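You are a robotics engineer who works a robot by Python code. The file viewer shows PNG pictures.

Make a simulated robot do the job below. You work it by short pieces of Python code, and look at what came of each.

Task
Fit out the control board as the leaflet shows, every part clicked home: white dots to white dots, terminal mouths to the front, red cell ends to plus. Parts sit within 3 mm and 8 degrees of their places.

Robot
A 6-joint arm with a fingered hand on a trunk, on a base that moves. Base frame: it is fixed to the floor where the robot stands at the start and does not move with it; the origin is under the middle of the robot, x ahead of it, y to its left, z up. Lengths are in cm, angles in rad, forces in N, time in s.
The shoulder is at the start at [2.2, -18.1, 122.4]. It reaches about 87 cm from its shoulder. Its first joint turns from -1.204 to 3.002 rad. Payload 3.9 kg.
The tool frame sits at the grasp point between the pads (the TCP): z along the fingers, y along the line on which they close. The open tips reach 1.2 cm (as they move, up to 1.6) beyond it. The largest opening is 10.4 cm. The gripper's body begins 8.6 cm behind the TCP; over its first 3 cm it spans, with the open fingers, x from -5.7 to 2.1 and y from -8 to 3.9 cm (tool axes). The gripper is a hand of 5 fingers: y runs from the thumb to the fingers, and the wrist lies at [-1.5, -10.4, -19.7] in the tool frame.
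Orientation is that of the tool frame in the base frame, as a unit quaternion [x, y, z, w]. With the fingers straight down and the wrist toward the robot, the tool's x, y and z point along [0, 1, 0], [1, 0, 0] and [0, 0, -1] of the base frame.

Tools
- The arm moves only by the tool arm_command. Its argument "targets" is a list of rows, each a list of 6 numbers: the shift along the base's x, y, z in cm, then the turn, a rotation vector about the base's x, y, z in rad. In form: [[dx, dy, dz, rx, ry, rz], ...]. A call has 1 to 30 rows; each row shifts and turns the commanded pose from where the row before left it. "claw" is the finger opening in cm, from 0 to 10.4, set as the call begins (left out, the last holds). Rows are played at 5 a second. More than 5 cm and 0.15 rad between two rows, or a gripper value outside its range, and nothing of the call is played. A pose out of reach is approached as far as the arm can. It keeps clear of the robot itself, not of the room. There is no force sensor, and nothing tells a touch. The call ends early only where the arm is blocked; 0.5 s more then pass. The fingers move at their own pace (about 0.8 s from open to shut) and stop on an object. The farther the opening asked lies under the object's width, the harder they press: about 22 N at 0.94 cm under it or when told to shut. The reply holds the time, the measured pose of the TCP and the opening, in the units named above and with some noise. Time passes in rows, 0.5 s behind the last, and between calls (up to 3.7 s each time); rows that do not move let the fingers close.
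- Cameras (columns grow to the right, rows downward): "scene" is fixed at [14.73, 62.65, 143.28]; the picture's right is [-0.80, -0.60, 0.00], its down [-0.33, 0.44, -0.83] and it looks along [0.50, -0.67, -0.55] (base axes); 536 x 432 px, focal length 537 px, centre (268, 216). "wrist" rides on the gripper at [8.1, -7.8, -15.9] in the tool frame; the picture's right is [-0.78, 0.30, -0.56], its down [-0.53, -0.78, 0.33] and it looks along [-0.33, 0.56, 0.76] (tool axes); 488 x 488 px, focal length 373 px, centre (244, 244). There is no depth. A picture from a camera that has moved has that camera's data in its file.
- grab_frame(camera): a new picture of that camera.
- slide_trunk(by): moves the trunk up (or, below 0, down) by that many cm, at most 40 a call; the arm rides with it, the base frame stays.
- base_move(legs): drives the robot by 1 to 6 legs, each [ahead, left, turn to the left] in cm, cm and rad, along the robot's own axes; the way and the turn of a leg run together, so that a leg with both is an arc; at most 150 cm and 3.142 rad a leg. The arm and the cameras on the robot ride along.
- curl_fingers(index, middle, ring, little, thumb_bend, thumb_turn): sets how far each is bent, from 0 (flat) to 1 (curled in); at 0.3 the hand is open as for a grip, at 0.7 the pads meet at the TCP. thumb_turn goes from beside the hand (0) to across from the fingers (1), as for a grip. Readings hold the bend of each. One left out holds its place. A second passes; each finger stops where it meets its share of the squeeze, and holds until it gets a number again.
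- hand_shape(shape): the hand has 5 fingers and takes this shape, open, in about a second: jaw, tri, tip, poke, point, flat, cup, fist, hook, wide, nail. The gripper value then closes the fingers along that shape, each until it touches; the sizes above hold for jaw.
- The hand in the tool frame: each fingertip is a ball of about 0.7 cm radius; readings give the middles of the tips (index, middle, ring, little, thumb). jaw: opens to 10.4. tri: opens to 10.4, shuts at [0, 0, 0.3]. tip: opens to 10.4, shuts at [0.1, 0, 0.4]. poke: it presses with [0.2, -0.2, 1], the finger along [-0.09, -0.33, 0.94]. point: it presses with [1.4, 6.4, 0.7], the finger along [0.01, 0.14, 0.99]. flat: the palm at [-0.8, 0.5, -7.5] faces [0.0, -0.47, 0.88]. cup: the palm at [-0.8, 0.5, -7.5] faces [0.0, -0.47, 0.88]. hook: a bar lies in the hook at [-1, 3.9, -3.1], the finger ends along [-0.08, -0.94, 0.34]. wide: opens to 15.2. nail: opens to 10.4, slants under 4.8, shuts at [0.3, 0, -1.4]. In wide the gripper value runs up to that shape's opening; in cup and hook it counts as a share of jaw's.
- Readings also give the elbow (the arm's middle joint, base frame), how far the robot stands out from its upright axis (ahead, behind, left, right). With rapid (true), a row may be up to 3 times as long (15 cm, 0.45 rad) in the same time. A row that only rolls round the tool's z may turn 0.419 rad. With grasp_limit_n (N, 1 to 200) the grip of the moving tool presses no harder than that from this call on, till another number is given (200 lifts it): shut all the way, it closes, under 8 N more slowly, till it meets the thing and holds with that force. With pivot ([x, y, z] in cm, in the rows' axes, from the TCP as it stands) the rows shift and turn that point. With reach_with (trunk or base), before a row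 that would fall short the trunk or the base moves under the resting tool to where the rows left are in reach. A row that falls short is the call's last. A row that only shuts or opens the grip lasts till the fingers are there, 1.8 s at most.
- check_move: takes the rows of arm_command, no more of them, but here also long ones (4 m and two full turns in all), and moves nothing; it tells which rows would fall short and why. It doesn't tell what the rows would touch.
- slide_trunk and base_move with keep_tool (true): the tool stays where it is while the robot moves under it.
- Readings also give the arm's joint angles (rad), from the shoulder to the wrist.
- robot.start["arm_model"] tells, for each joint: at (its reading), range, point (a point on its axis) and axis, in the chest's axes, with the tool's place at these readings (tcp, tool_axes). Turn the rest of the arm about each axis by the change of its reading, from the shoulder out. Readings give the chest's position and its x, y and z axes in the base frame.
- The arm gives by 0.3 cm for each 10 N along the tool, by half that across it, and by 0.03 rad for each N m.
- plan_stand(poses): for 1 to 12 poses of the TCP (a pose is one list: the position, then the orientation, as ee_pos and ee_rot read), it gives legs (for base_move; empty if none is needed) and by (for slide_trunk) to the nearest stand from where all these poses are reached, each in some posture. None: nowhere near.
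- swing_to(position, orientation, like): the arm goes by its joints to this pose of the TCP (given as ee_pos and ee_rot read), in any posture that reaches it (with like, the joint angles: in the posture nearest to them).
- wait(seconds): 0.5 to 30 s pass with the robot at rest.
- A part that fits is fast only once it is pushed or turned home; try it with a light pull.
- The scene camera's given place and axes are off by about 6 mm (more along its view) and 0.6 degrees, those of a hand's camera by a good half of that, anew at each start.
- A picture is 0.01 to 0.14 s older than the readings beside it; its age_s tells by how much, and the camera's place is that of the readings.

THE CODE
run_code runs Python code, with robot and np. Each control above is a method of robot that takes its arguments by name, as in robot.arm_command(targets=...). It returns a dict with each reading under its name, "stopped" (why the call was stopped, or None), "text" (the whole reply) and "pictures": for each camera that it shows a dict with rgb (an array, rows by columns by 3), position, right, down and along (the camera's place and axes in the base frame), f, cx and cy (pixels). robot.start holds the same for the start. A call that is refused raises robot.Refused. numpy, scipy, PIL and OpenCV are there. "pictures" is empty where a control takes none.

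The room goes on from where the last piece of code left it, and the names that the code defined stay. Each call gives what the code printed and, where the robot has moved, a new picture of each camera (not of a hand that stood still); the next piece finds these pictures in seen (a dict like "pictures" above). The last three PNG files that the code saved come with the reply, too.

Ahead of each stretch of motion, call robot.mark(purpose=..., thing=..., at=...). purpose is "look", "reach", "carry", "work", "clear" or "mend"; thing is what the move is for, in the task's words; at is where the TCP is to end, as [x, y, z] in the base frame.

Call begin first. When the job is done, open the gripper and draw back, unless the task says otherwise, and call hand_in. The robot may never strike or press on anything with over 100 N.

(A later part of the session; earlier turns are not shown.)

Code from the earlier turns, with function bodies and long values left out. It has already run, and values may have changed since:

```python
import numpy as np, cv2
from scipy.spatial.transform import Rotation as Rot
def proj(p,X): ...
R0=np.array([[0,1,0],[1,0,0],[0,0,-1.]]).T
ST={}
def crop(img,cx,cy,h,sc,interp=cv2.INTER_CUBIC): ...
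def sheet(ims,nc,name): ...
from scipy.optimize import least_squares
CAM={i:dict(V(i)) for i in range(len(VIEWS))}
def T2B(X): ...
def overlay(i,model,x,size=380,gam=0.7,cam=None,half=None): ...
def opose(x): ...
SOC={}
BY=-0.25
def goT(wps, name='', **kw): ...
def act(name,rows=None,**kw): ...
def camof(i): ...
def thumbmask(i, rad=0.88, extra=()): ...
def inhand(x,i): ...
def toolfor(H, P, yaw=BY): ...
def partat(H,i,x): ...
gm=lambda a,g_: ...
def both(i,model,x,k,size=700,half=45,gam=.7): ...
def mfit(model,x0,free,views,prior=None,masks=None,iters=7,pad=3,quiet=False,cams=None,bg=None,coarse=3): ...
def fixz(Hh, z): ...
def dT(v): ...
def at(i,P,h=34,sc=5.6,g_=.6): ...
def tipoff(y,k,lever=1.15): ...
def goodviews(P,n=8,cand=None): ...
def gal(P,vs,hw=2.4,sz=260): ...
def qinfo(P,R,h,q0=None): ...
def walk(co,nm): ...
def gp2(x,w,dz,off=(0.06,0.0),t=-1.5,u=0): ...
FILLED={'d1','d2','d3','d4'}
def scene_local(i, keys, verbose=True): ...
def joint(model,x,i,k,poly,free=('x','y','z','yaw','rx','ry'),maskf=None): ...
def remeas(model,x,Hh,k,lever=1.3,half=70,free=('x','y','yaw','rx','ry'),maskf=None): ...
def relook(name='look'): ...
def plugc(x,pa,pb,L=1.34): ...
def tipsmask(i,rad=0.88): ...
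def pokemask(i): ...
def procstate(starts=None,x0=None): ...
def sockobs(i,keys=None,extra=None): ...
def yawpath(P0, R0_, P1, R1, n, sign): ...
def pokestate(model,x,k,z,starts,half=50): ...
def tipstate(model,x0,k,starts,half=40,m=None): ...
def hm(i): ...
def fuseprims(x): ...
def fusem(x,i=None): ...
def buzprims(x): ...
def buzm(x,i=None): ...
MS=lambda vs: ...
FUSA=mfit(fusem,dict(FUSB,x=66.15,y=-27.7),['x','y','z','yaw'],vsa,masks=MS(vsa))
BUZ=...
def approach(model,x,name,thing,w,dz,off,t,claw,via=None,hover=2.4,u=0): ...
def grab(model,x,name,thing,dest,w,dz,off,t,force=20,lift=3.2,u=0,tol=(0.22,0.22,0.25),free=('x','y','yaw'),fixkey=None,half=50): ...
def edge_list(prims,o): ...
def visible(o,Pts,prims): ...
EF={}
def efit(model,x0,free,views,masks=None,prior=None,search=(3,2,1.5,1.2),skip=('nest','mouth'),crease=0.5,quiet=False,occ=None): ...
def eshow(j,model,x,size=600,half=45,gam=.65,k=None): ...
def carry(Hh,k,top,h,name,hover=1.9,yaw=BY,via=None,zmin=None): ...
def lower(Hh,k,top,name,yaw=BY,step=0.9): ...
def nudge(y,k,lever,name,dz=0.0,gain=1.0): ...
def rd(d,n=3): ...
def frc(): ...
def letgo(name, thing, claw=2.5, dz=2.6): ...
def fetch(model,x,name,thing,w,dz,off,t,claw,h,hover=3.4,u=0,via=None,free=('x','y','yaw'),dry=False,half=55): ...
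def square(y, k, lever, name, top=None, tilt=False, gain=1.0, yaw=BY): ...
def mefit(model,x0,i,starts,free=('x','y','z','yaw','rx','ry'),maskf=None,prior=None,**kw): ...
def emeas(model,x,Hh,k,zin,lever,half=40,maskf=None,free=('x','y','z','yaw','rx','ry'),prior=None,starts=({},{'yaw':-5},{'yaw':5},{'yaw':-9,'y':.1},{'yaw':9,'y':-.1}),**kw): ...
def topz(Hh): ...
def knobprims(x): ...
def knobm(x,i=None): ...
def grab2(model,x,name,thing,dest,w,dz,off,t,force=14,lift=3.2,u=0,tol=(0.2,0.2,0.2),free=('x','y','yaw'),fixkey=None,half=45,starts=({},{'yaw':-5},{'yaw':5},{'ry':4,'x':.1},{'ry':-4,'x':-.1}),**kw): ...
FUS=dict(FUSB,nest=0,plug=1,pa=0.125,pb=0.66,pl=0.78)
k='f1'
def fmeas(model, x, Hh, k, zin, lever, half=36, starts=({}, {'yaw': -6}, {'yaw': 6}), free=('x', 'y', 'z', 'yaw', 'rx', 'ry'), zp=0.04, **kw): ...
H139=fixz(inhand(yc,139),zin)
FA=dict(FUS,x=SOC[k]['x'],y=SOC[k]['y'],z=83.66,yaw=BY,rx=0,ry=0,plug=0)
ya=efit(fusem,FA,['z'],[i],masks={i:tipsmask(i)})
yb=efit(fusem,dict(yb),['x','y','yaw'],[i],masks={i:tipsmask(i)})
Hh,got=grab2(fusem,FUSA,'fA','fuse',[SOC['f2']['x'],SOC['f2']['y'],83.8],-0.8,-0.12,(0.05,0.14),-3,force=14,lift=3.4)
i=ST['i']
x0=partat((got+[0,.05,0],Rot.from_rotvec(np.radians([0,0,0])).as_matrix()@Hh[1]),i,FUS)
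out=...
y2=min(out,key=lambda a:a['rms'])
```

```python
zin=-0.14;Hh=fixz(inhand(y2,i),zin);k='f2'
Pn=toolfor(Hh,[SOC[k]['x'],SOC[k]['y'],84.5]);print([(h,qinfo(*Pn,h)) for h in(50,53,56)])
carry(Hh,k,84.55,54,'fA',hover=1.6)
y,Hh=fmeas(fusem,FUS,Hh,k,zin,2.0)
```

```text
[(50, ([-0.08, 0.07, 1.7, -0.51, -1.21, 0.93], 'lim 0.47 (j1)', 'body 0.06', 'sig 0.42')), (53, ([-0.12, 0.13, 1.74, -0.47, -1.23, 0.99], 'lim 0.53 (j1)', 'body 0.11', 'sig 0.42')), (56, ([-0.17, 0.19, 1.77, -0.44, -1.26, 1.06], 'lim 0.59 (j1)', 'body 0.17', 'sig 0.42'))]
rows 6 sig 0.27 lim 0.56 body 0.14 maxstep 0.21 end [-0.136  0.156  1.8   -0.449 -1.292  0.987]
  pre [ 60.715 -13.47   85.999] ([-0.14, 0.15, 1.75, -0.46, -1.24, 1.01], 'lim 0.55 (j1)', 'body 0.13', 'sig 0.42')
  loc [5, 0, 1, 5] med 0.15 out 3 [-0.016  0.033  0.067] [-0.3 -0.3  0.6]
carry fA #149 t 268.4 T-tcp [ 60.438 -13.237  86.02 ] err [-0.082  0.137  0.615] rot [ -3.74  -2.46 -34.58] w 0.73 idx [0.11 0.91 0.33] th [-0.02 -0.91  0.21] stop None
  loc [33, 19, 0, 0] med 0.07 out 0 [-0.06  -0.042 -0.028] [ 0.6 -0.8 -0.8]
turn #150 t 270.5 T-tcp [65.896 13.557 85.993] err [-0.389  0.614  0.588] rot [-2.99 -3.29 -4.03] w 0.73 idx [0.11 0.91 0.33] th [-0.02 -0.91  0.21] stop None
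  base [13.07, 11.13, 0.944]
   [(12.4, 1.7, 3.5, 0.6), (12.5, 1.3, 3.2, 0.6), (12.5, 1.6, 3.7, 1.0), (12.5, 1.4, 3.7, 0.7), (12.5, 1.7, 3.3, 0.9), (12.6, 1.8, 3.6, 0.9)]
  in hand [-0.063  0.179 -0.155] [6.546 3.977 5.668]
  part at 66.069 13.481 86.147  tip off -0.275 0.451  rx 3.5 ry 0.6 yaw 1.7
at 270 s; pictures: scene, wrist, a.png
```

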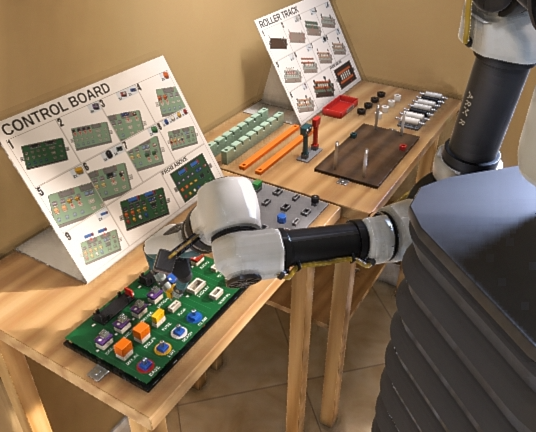

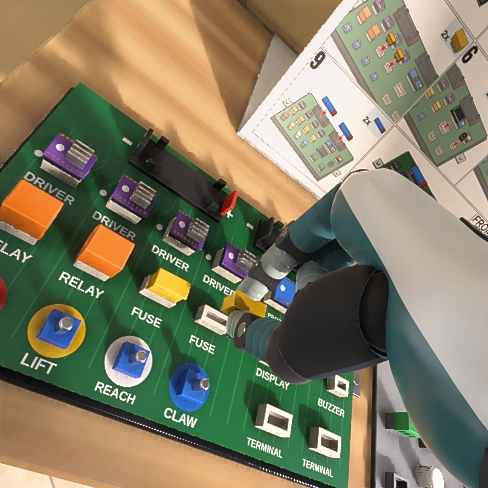

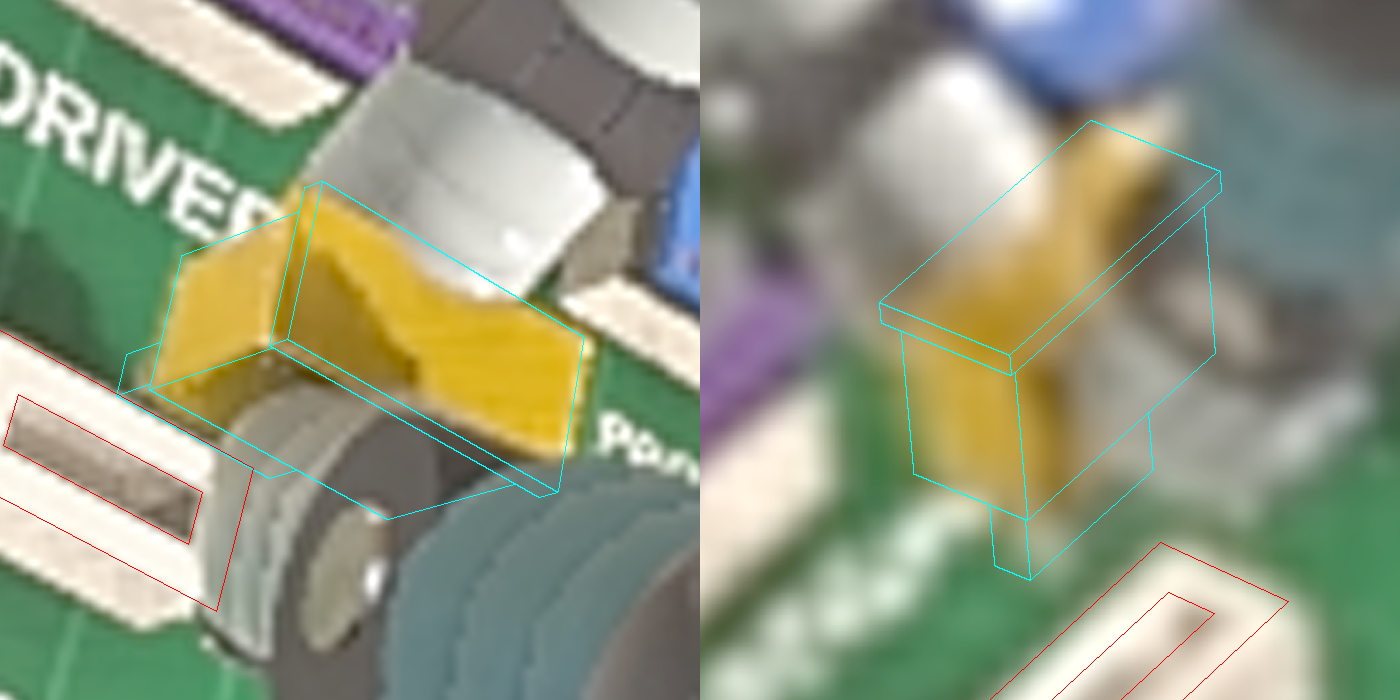

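```python
i=ST['i'];ims=[]
for j in (139,148,150):ims.append(overlay(j,fusem,partat(H139,j,FUS),560,.65,half=28))
ye=efit(fusem,partat(H139,i,FUS),['x','y','z','yaw','rx','ry'],[i],masks={i:thumbmask(i)},prior={'z':.03,'rx':1.5,'ry':2,'yaw':4},search=(1.5,1.2,1.0,1.0));print(tipoff(ye,k,2.0),inhand(ye,i)[0],np.degrees(Rot.from_matrix(R0@inhand(ye,i)[1]).as_rotvec()),H139[0],np.degrees(Rot.from_matrix(R0@H139[1]).as_rotvec()))
ims+=[eshow(i,fusem,ye,560,28),eshow('S%d'%i,fusem,ye,560,11,k=k),gm(crop(CAM[i]['rgb'],240,310,28,10),.65)]
sheet(ims,3,'a.png')
```

```text
E: x=66.097(0.02) y=13.541(0.02) z=86.166(0.03) yaw=-2.753(1.33) rx=0.435(0.92) ry=2.317(0.69) cost 0.37 n 33
[-0.304  0.407] [-0.01   0.211 -0.161] [3.323 5.679 1.314] [ 0.041  0.229 -0.16 ] [3.065 5.385 2.586]
at 270 s; pictures: a.png
```

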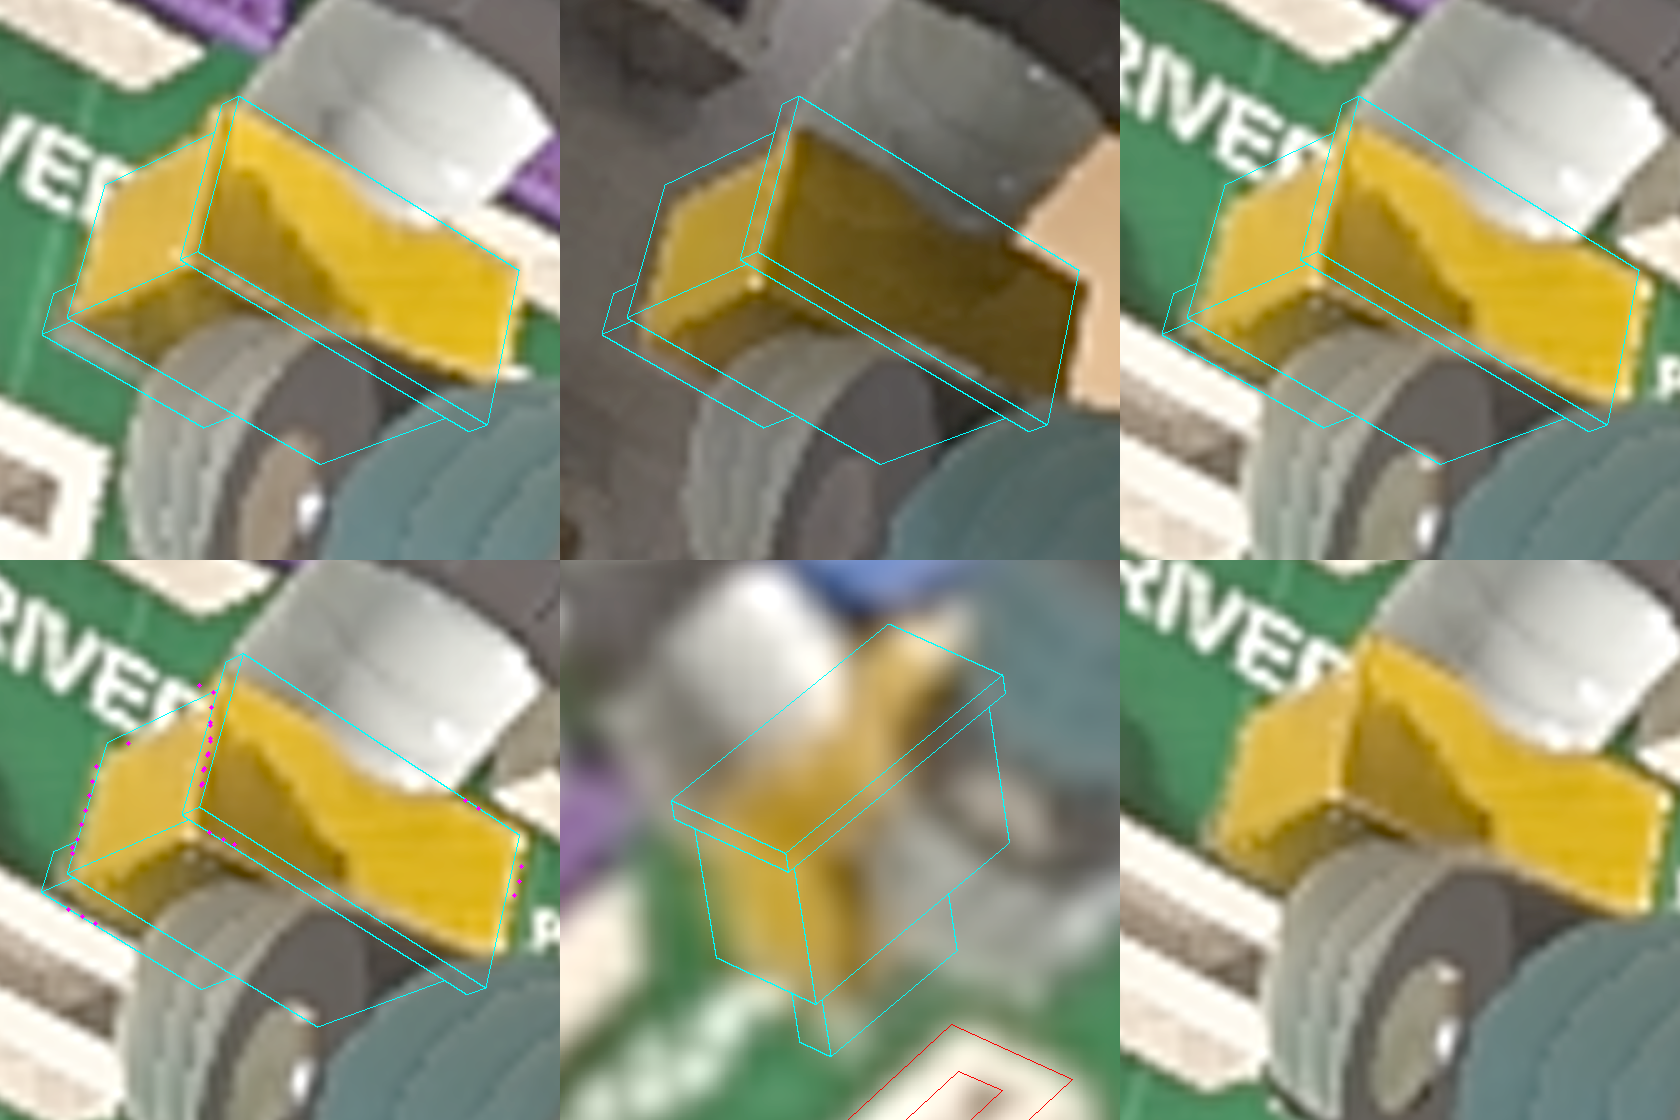

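```python
def kpfit(x0,i,Pl,uv,free=('x','y','z','yaw','rx','ry'),prior={'z':.02,'rx':3,'ry':3,'yaw':6},sig=.4):
    c=camof(i);v0=np.array([x0[q] for q in free]);ps=np.array([prior.get(q,10.) for q in free])
    def rs(v):
        pos,R=opose(dict(x0,**dict(zip(free,v))));return np.r_[((proj(c,np.array(Pl)@R.T+pos)-uv)/sig).ravel(),(v-v0)/ps]
    s=least_squares(rs,v0);print('  kp res',np.round(s.fun[:2*len(Pl)]*sig,2));return dict(x0,**dict(zip(free,s.x)))
F=FUS;Pl=np.array([[-F['a'],F['b'],0],[-F['a']+F['i'],F['b']-F['j'],-F['hb']],[F['a']-F['i'],F['b']-F['j'],-F['hb']],[F['a'],F['b'],0],[F['a'],-F['b'],0]])
x0=partat(H139,i,FUS);pos,R=opose(x0);uv=proj(camof(i),Pl@R.T+pos)+np.array([[15,27],[10,20],[6,19],[2,21],[7,11]])/10
yk=kpfit(x0,i,Pl,uv);Hk=inhand(yk,i);print(rd({q:yk[q] for q in('x','y','z','yaw','rx','ry')}),tipoff(yk,k,2.0),Hk[0],np.degrees(Rot.from_matrix(R0@Hk[1]).as_rotvec()))
EF['ob']=[];sheet([eshow(i,fusem,yk,700,28),eshow('S%d'%i,fusem,yk,700,11,k=k)],2,'a.png')
```

```text
kp res [-0.32 -0.11 -0.05  0.22 -0.09 -0.03  0.46  0.06  0.02 -0.14]
{'x': 66.057, 'y': 13.508, 'z': 86.163, 'yaw': 0.696, 'rx': 0.694, 'ry': 1.817} [-0.328  0.379] [-0.045  0.173 -0.158] [3.633 5.113 4.741]
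at 270 s; pictures: a.png
```

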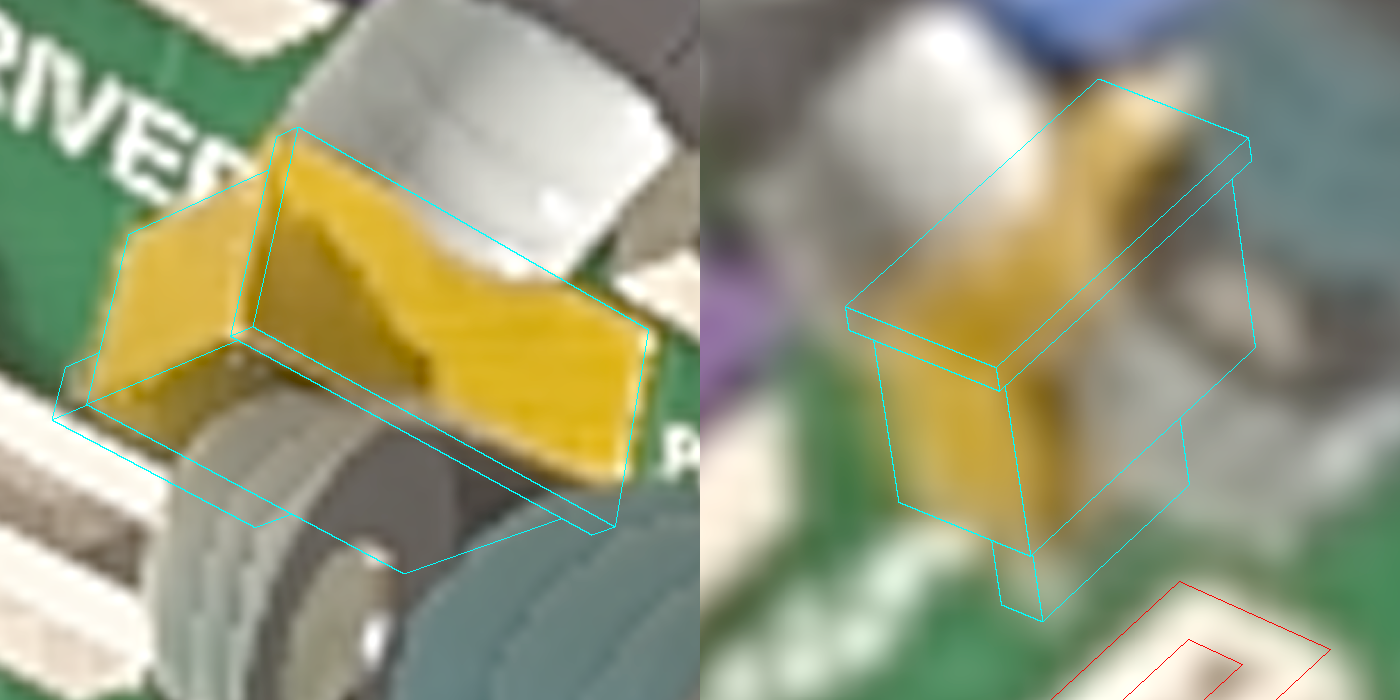

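```python
Hh=Hk;zin=Hk[0][2]
lower(Hh,k,84.52,'lower fA')
i=ST['i'];yp=partat(Hh,i,FUS);print(rd({q:yp[q] for q in('x','y','z','yaw','rx','ry')}),tipoff(yp,k,2.0));scene_local(i,['disp','t1','t2','buzz'],False)
sheet([overlay(150,fusem,partat(Hh,150,FUS),560,.65,half=28),both(i,fusem,yp,k,560,28,.65),both('S%d'%i,fusem,yp,k,560,11)],3,'a.png')
```

```text
loc [35, 19, 0, 0] med 0.06 out 2 [ 0.038 -0.009 -0.061] [-0.1 -0.  -0.4]
lower fA #151 t 271.3 T-tcp [66.193 13.258 84.481] err [-0.113  0.133  0.752] rot [-3.7  -5.1  -5.09] w 0.73 idx [0.11 0.91 0.33] th [-0.02 -0.91  0.21] stop None
{'x': 66.348, 'y': 13.209, 'z': 84.656, 'yaw': -0.349, 'rx': -0.047, 'ry': 0.003} [0.027 0.054]
at 271 s; pictures: scene, wrist, a.png
```

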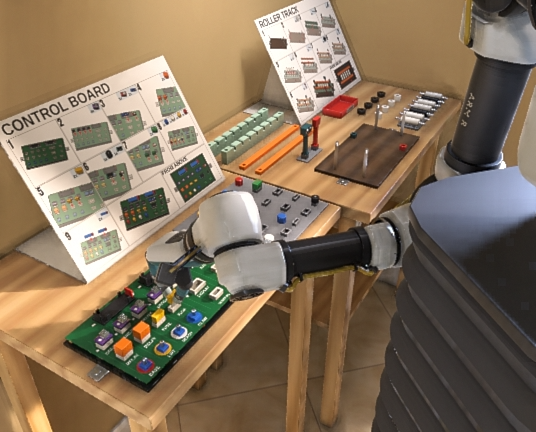

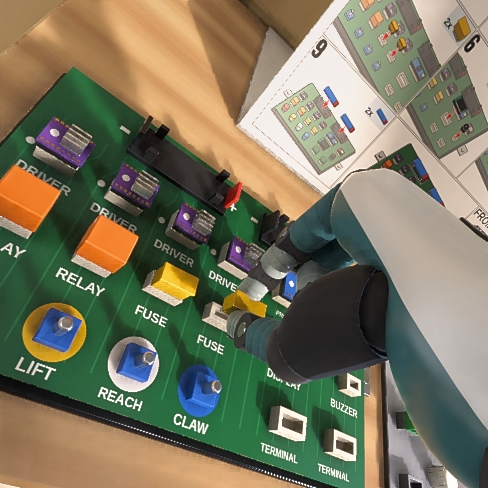

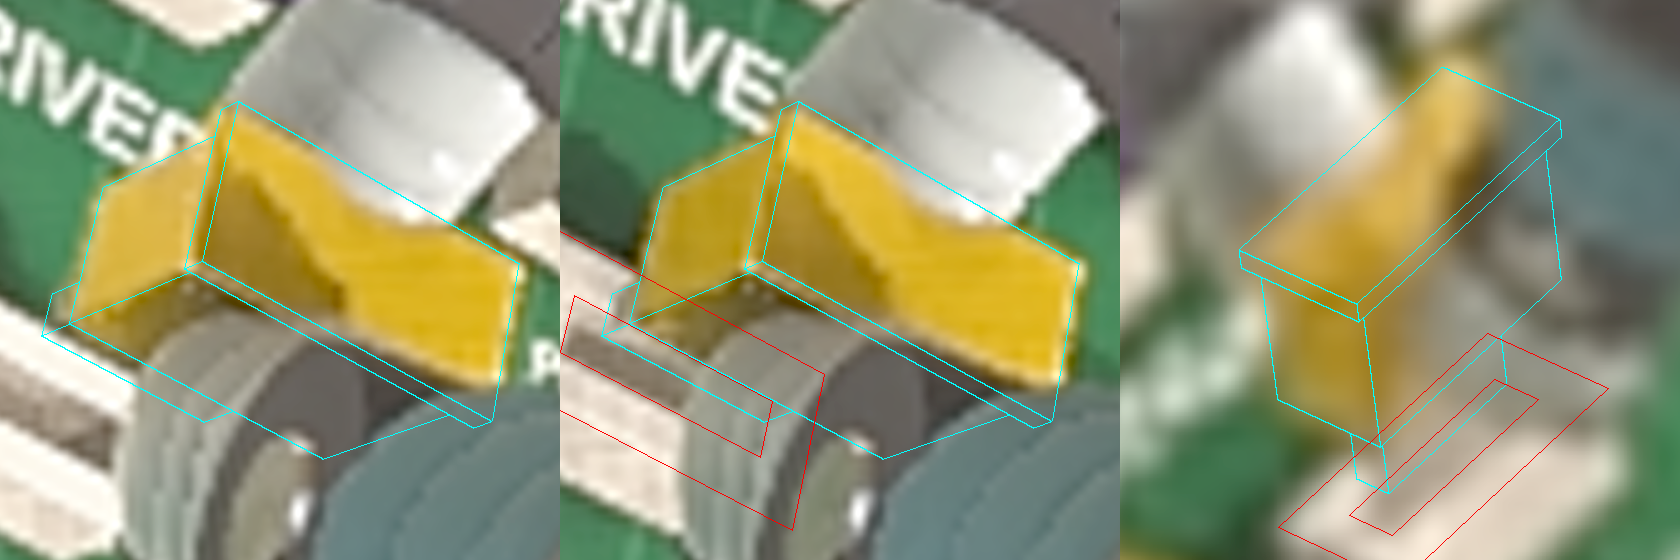

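```python
def enter(Hh,X,k,lever,rim,thing,depth=0.27,tol=0.06):
    # centre on the way to just above the rim, then go into the mouth
    yp=partat(Hh,ST['i'],X);e=tipoff(yp,k,lever)
    if yp['z']-rim>0.2 or np.abs(e).max()>tol*.7:
        act('centre',[dT([-e[0],-e[1],min(0,rim+0.14-yp['z'])]),[0.]*6]);yp=partat(Hh,ST['i'],X);e=tipoff(yp,k,lever);print('  off',e,'top',yp['z'])
    ST['ez']=ST['p'][2]-ST['cp'][2]
    if np.abs(e).max()>tol:return False
    robot.mark(purpose='work',thing=thing,at=(ST['p']+[0,0,rim-0.66-yp['z']]).tolist());d=yp['z']-rim+depth
    act('into mouth',[dT([-e[0]*.5,-e[1]*.5,-d*.4]),[0,0,-d*.35,0,0,0],[0,0,-d*.25,0,0,0],[0.]*6]);yp=partat(Hh,ST['i'],X)
    print('  top %.3f below rim contact %.3f F %.1f'%(yp['z'],rim-yp['z'],frc()),tipoff(yp,k,lever));return True
def look(model,X,Hh,k,half=28,keys=None):
    i=ST['i'];yp=partat(Hh,i,X);scene_local(i,keys or [q for q in('disp','t1','t2','buzz') if q not in FILLED and q!=k],False)
    sheet([both(i,model,yp,k,700,half,.65),both('S%d'%i,model,yp,k,700,half*.4)],2,'a.png')
enter(Hh,FUS,k,2.0,84.32,'fuse');look(fusem,FUS,Hh,k)
```

```text
loc [33, 19, 0, 0] med 0.06 out 1 [-0.048 -0.013 -0.026] [-1.  -0.6 -0.2]
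centre #152 t 271.8 T-tcp [66.146 13.228 84.174] err [-0.133  0.158  0.641] rot [-3.67 -5.14 -5.06] w 0.73 idx [0.11 0.91 0.33] th [-0.02 -0.91  0.21] stop None
  off [-0.019  0.025] top 84.34982073273106
  loc [34, 19, 0, 0] med 0.05 out 1 [-0.011  0.035 -0.041] [ 0.3  0.1 -0.6]
into mouth #153 t 272.7 T-tcp [66.112 13.243 83.992] err [-0.176  0.185  0.759] rot [-3.64 -5.21 -5.05] w 0.59 idx [0.12 0.89 0.37] th [ 0.06 -0.83  0.29] stop None
  top 84.168 below rim contact 0.152 F 3.9 [-0.05   0.041]
at 273 s; pictures: scene, wrist, a.png
```

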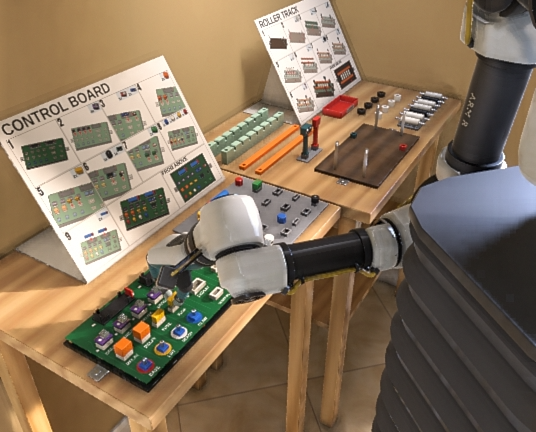

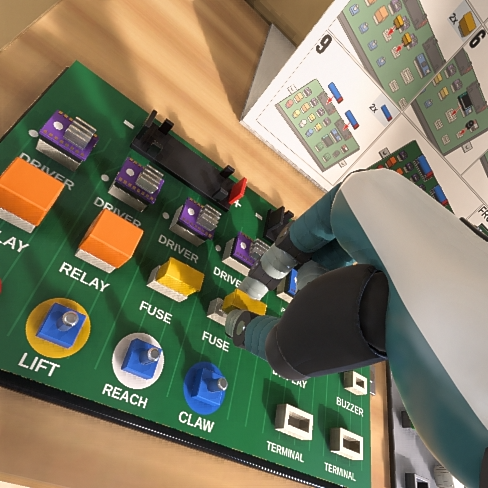

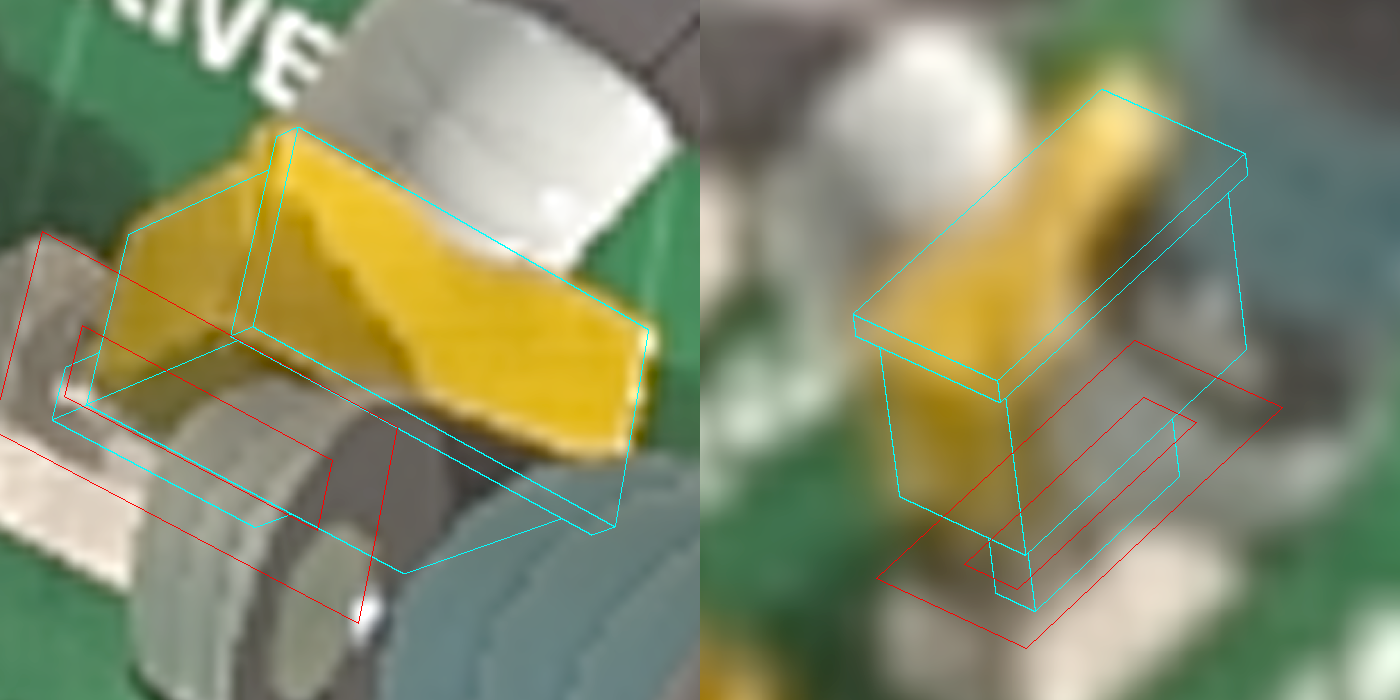

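```python
act('push',[dT([0.02,-0.03,-0.1]),[0,0,-0.25,0,0,0],[0,0,-0.3,0,0,0],[0,0,-0.3,0,0,0],[0,0,-0.25,0,0,0],[0.]*6],claw=0.0,grasp_limit_n=21);print('top',topz(Hh),'F',frc())
i=ST['i'];FA=dict(FUS,x=SOC[k]['x'],y=SOC[k]['y'],z=83.66,yaw=BY,rx=0,ry=0,plug=0)
ya=efit(fusem,FA,['z'],[i],masks={i:thumbmask(i)});print(inhand(ya,i)[0])
if topz(Hh)<83.62 and ya['z']<83.75:
    letgo('off fA','fuse',claw=1.9,dz=2.8);FILLED.add('f2')
    i=ST['i'];ya=efit(fusem,FA,['z'],[i],masks={i:tipsmask(i)})
scene_local(i,['disp','t1','t2','buzz'],False)
sheet([eshow(i,fusem,ya,700,34,k=k),eshow('S%d'%i,fusem,ya,700,13,k=k)],2,'a.png')
```

```text
loc [33, 19, 0, 0] med 0.08 out 2 [ 0.006  0.033 -0.012] [ 0.4  0.3 -0.5]
push #154 t 274.0 T-tcp [66.183 13.222 83.299] err [-0.126  0.194  1.266] rot [-3.44 -5.47 -5.01] w 0.62 idx [0.12 0.89 0.37] th [ 0.06 -0.76  0.2 ] stop None
top 83.47524820831087 F 20.817950826598047
  E: z=83.602(0.01) cost 0.65 n 42
[-0.073  0.172 -0.284]
  loc [33, 20, 0, 0] med 0.08 out 0 [-0.019  0.048  0.032] [-1.1  0.7 -0. ]
off fA #155 t 276.3 T-tcp [66.214 13.101 86.097] err [-0.094  0.073  0.7  ] rot [-3.59 -5.11 -5.06] w 1.93 idx [-0.06  1.69  0.39] th [ 0.   -1.69  0.36] stop None
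  E: z=83.701(0.01) cost 0.36 n 83
at 276 s; pictures: scene, wrist, a.png
```

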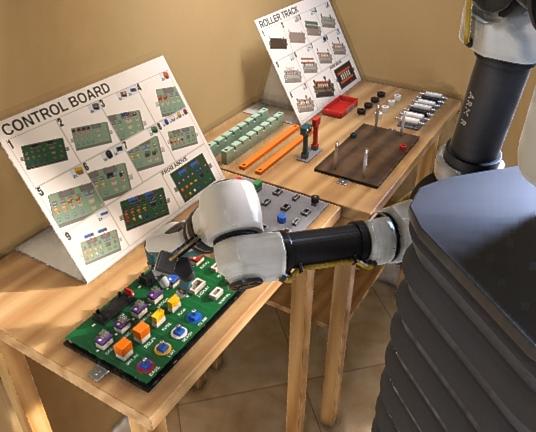

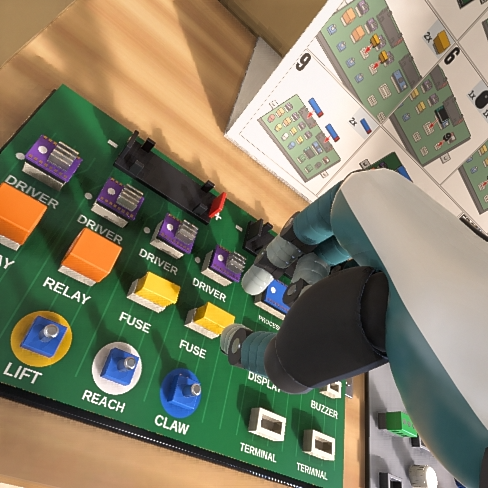

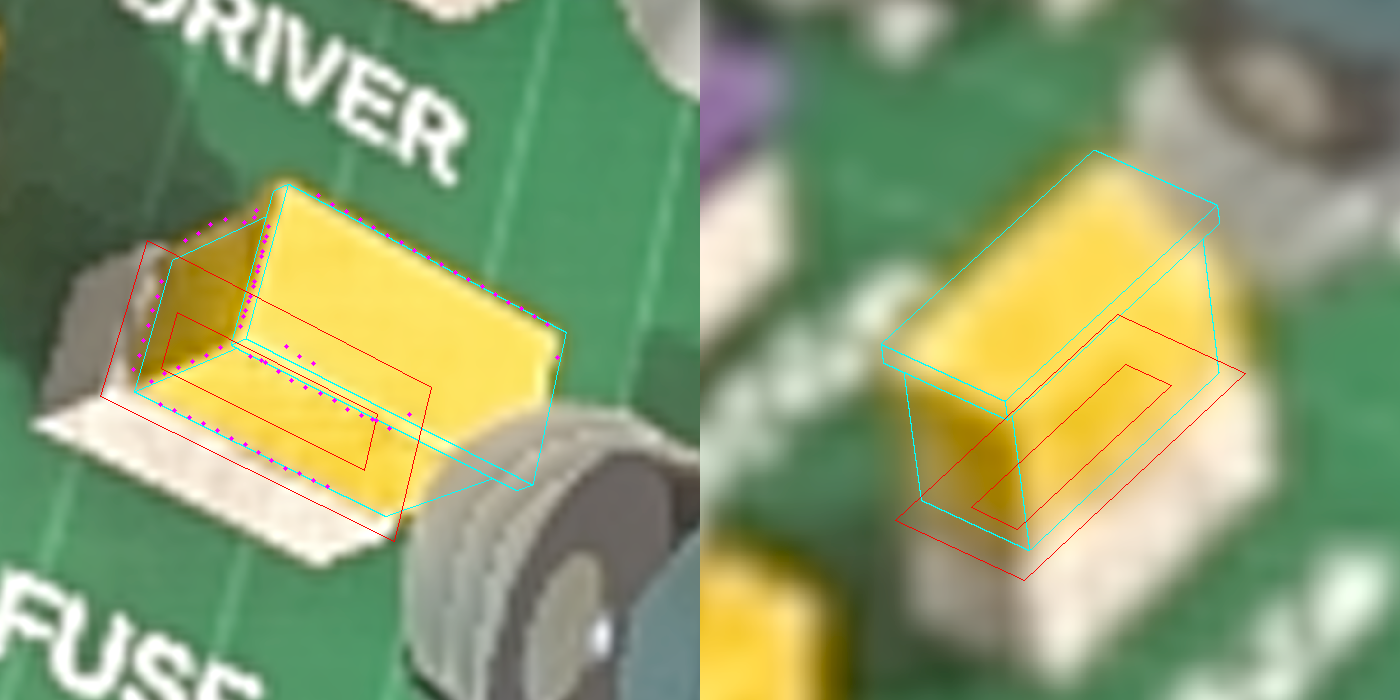

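```python
P=[BUZ['x'],BUZ['y'],BUZ['z']-0.7];vs=goodviews(P,30);print(vs)
ims=[]
for j in vs[:3]+vs[5:14:3]:
    d=np.linalg.norm(CAM[j]['position']-T2B(P));h=1.8*373/d;ims.append(at(j,P,h,280/(2*h),.45))
P=[SOC['buzz']['x'],SOC['buzz']['y'],82.0];v2=goodviews(P,30);print(v2);ims+=gal(P,v2[:12:2],2.6,280)
sheet(ims,6,'a.png')
sheet([gm(crop(CAM[155]['rgb'],440,120,48,8),.9),gm(crop(CAM[151]['rgb'],455,105,33,11.6),.9)],2,'b.png')
```

```text
[21, 50, 22, 20, 148, 146, 49, 51, 125, 123, 76, 70, 75, 71, 73, 72, 74, 83, 87, 86, 88, 80, 85, 77, 84, 79, 78, 82, 81, 0]
[95, 96, 94, 52, 93, 92, 102, 107, 106, 36, 101, 99, 98, 100, 97, 109, 12, 113, 103, 48, 35, 37, 16, 17, 15, 18, 14, 65, 19, 13]
at 276 s; pictures: a.png, b.png
```

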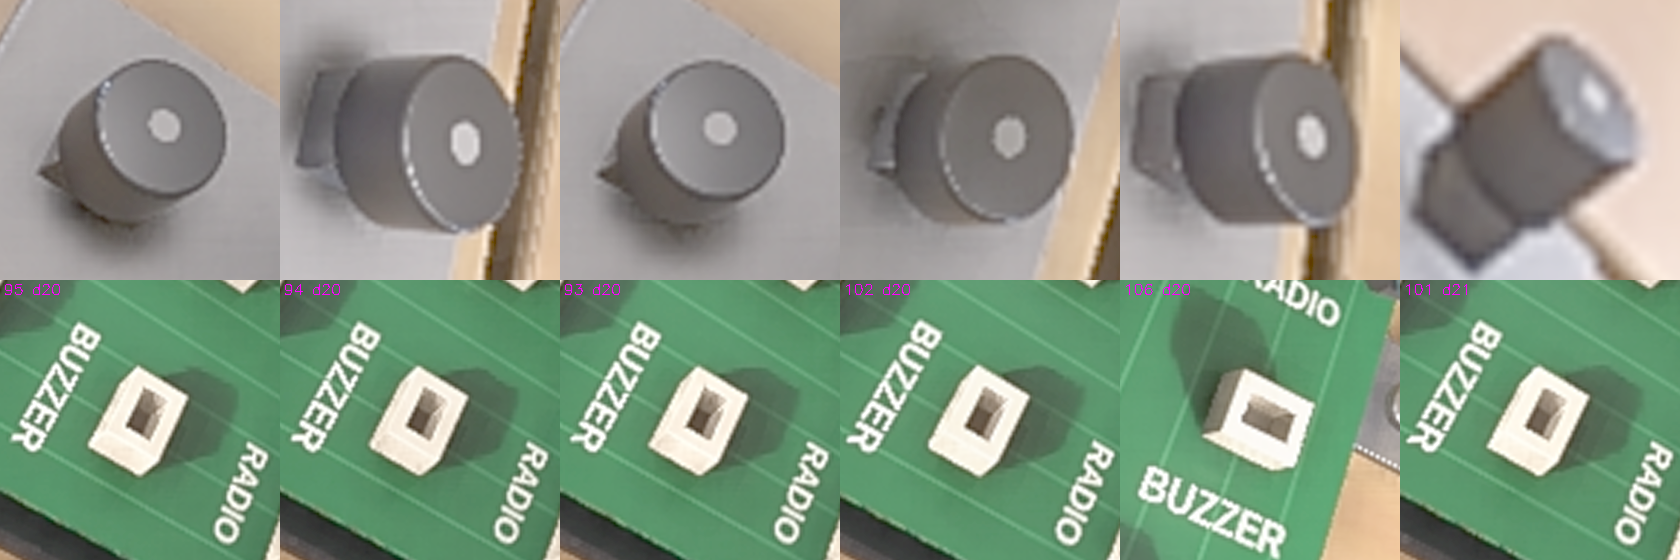

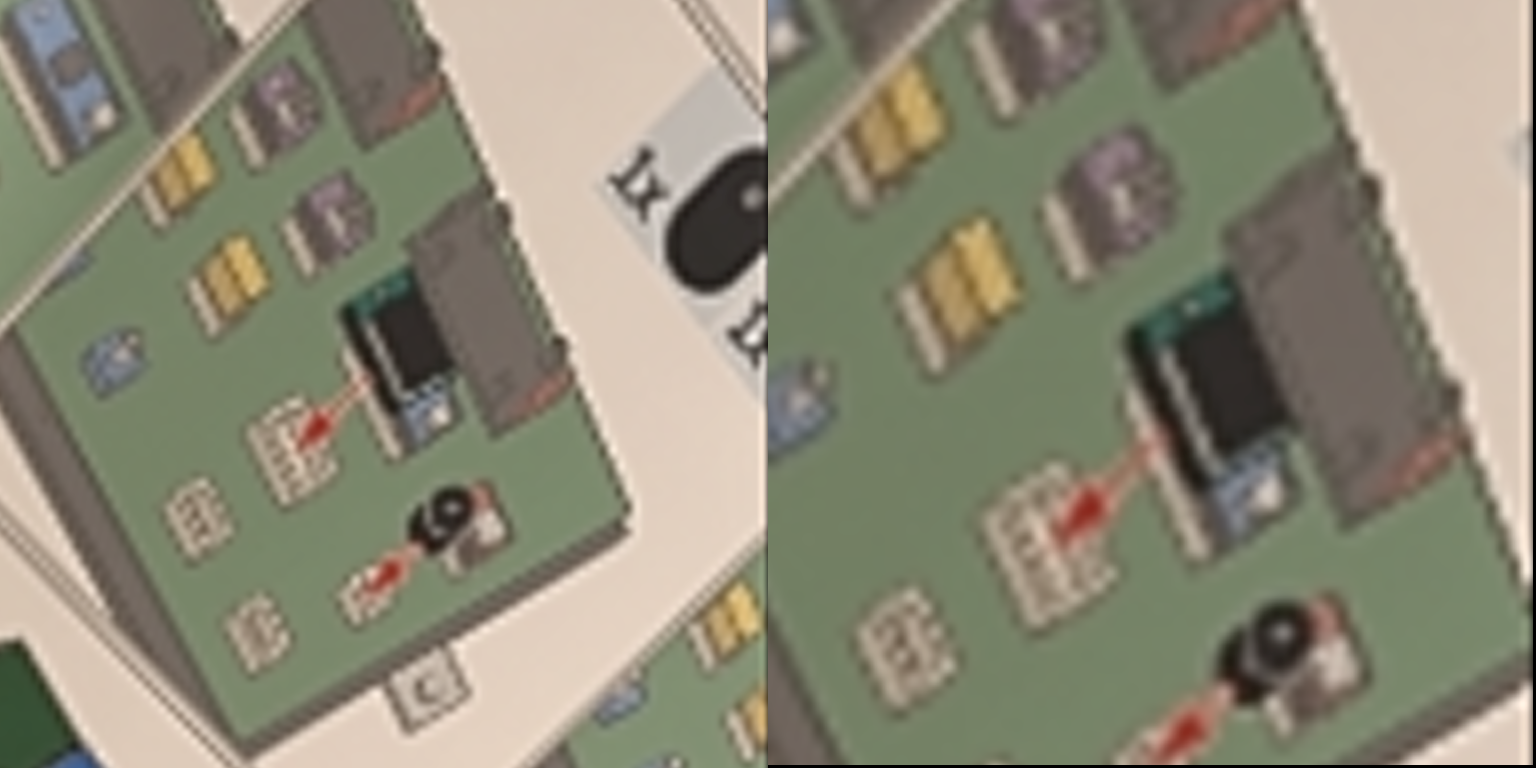

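```python
for h in (18,21,24):fetch(buzm,BUZ,'buz','buzzer',0,-0.12,(0.05,0.14),-3.5,2.5,h,hover=3.6,dry=True)
yb=fetch(buzm,BUZ,'buz','buzzer',-0.3,-0.12,(0.05,0.14),-3.5,2.5,20,hover=3.6,free=('x','y'))
i=ST['i'];yb=efit(buzm,dict(yb),['x','y'],[i],masks={i:tipsmask(i)})
sheet([eshow(i,buzm,yb,700,50,.5)],1,'a.png')
```

```text
rows 7 sig 0.30 lim 0.54 body 0.12 maxstep 0.17 end [-0.334  0.788  1.732  0.427 -0.7    0.509]
  pre [74.441  7.142 85.875] grasp ([-0.27, 0.68, 1.62, 0.42, -0.66, 0.39], 'lim 0.88 (j0)', 'body 0.66', 'sig 0.30')
rows 6 sig 0.24 lim 0.54 body 0.12 maxstep 0.17 end [-0.454  0.88   1.741  0.37  -0.612  0.695]
  pre [74.224  3.991 85.875] grasp ([-0.37, 0.75, 1.63, 0.38, -0.59, 0.54], 'lim 0.78 (j0)', 'body 0.72', 'sig 0.27')
rows 6 sig 0.17 lim 0.54 body 0.12 maxstep 0.21 end [-0.591  0.977  1.736  0.259 -0.515  0.943]
  pre [73.843  0.856 85.875] grasp ([-0.48, 0.82, 1.63, 0.31, -0.52, 0.72], 'lim 0.68 (j0)', 'body 0.79', 'sig 0.23')
rows 6 sig 0.26 lim 0.54 body 0.12 maxstep 0.18 end [-0.412  0.846  1.74   0.387 -0.646  0.635]
  pre [74.314  5.04  85.875] grasp ([-0.34, 0.73, 1.63, 0.39, -0.62, 0.49], 'lim 0.81 (j0)', 'body 0.70', 'sig 0.28')
  loc [4, 14, 0, 0] med 0.08 out 0 [ 0.055 -0.08  -0.042] [-1.2 -0.5 -0.2]
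to buz #156 t 278.0 T-tcp [74.271  4.937 85.917] err [-0.138 -0.03   0.742] rot [ 1.34 -3.21 33.99] w 2.38 idx [-0.04  1.87  0.36] th [-0.08 -2.03  0.23] stop None
  loc [10, 0, 1, 6] med 0.10 out 1 [-0.025 -0.059 -0.004] [-1.1 -0.5  0.2]
turn #157 t 280.2 T-tcp [ 61.438 -27.411  85.928] err [-0.38  -0.244  0.753] rot [ 0.38 -3.38  0.37] w 2.38 idx [-0.04  1.87  0.36] th [-0.08 -2.03  0.23] stop None
  base [12.95, 11.28, 0.363]
x=61.485 y=-27.821 rms 4.2 [157]
  E: x=61.492(0.01) y=-27.825(0.01) cost 0.28 n 46
at 280 s; pictures: scene, wrist, a.png
```

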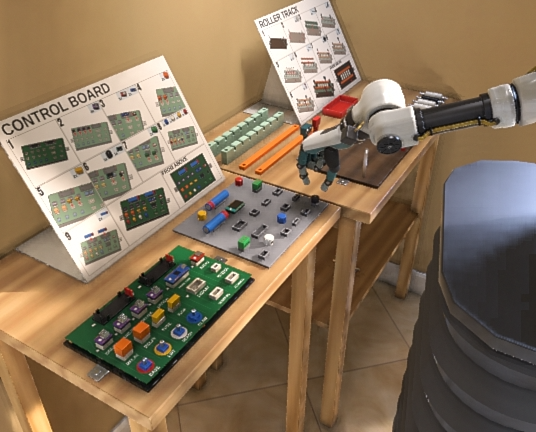

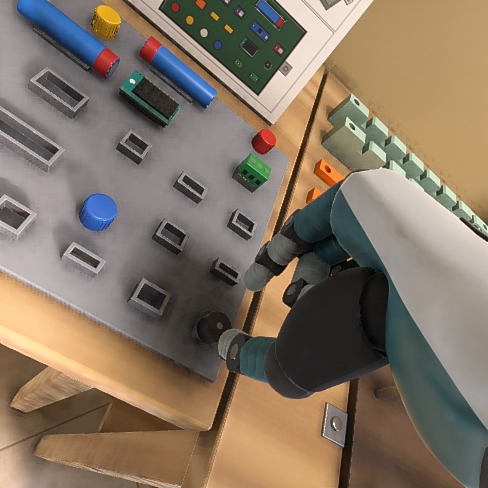

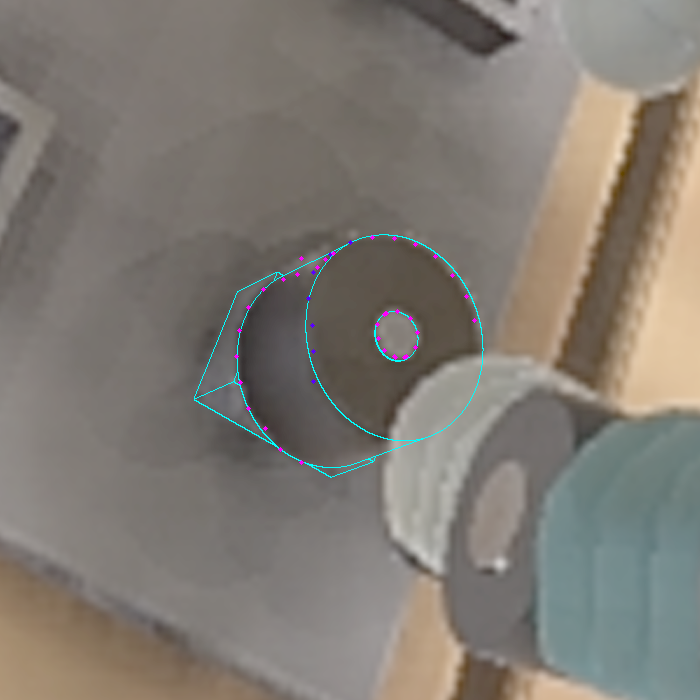

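```python
BUZ.update(x=61.495,y=-27.822)
GP=gp2(BUZ,-0.3,-0.13,off=(0.05,0.14),t=-3.5)
goT([(GP[0]+[0,0,2.3],GP[1]),(GP[0]+[0,0,1.1],GP[1])],'above buz',step=1.3,extra=1)
Hh,got=grab2(buzm,BUZ,'buz','buzzer',[SOC['buzz']['x'],SOC['buzz']['y'],83.7],-0.3,-0.13,(0.05,0.14),-3.5,force=14,lift=3.5,free=('x','y'),tol=(0.11,0.2,0.2),starts=({},{'ry':4,'x':.1},{'ry':-4,'x':-.1},{'rx':4},{'rx':-4}))
i=ST['i'];sheet([gm(crop(CAM[j]['rgb'],240,310,36,700/72),.45) for j in(i-1,i)],2,'b.png')
```

```text
loc [4, 0, 1, 6] med 0.12 out 1 [-0.027  0.074 -0.015] [ 0.4 -0.3  0.3]
above buz #158 t 281.4 T-tcp [ 61.364 -27.816  83.379] err [-0.122  0.106  0.756] rot [-0.01 -3.67 -0.04] w 2.38 idx [-0.04  1.87  0.36] th [-0.08 -2.03  0.23] stop None
  loc [2, 0, 1, 6] med 0.14 out 1 [-0.064 -0.023 -0.061] [-0.1  1.9 -0.7]
at buz #159 t 282.3 T-tcp [ 61.348 -27.85   82.23 ] err [-0.129  0.127  0.721] rot [-0.12 -3.21 -0.59] w 2.38 idx [-0.04  1.87  0.36] th [-0.08 -2.03  0.23] stop None
  E: x=61.504(0.01) y=-27.819(0.01) cost 0.56 n 59
  grasp error in tool axes [-0.018  0.017 -0.035] got [ 0.032  0.165 -0.165]
  loc [8, 0, 1, 6] med 0.07 out 1 [-0.002 -0.027  0.068] [-0.6 -0.8  0.8]
lift buz #160 t 284.2 T-tcp [ 61.566 -27.957  85.613] err [0.088 0.02  0.604] rot [-0.13 -3.3  -0.57] w 1.36 idx [0.21 1.24 0.42] th [-0.11 -1.49  0.32] stop None
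  starts [(np.float64(0.15), np.float64(-0.3), np.float64(1.2), np.float64(3.8)), (np.float64(0.17), np.float64(-0.3), np.float64(1.1), np.float64(3.3)), (np.float64(0.18), np.float64(-0.3), np.float64(1.5), np.float64(3.4)), (np.float64(0.22), np.float64(-0.3), np.float64(0.7), np.float64(3.1)), (np.float64(0.25), np.float64(-0.3), np.float64(1.0), np.float64(2.7))]
  in hand [ 0.113  0.136 -0.152] [1.333 7.097 0.214]
at 284 s; pictures: scene, wrist, a.png, b.png
```

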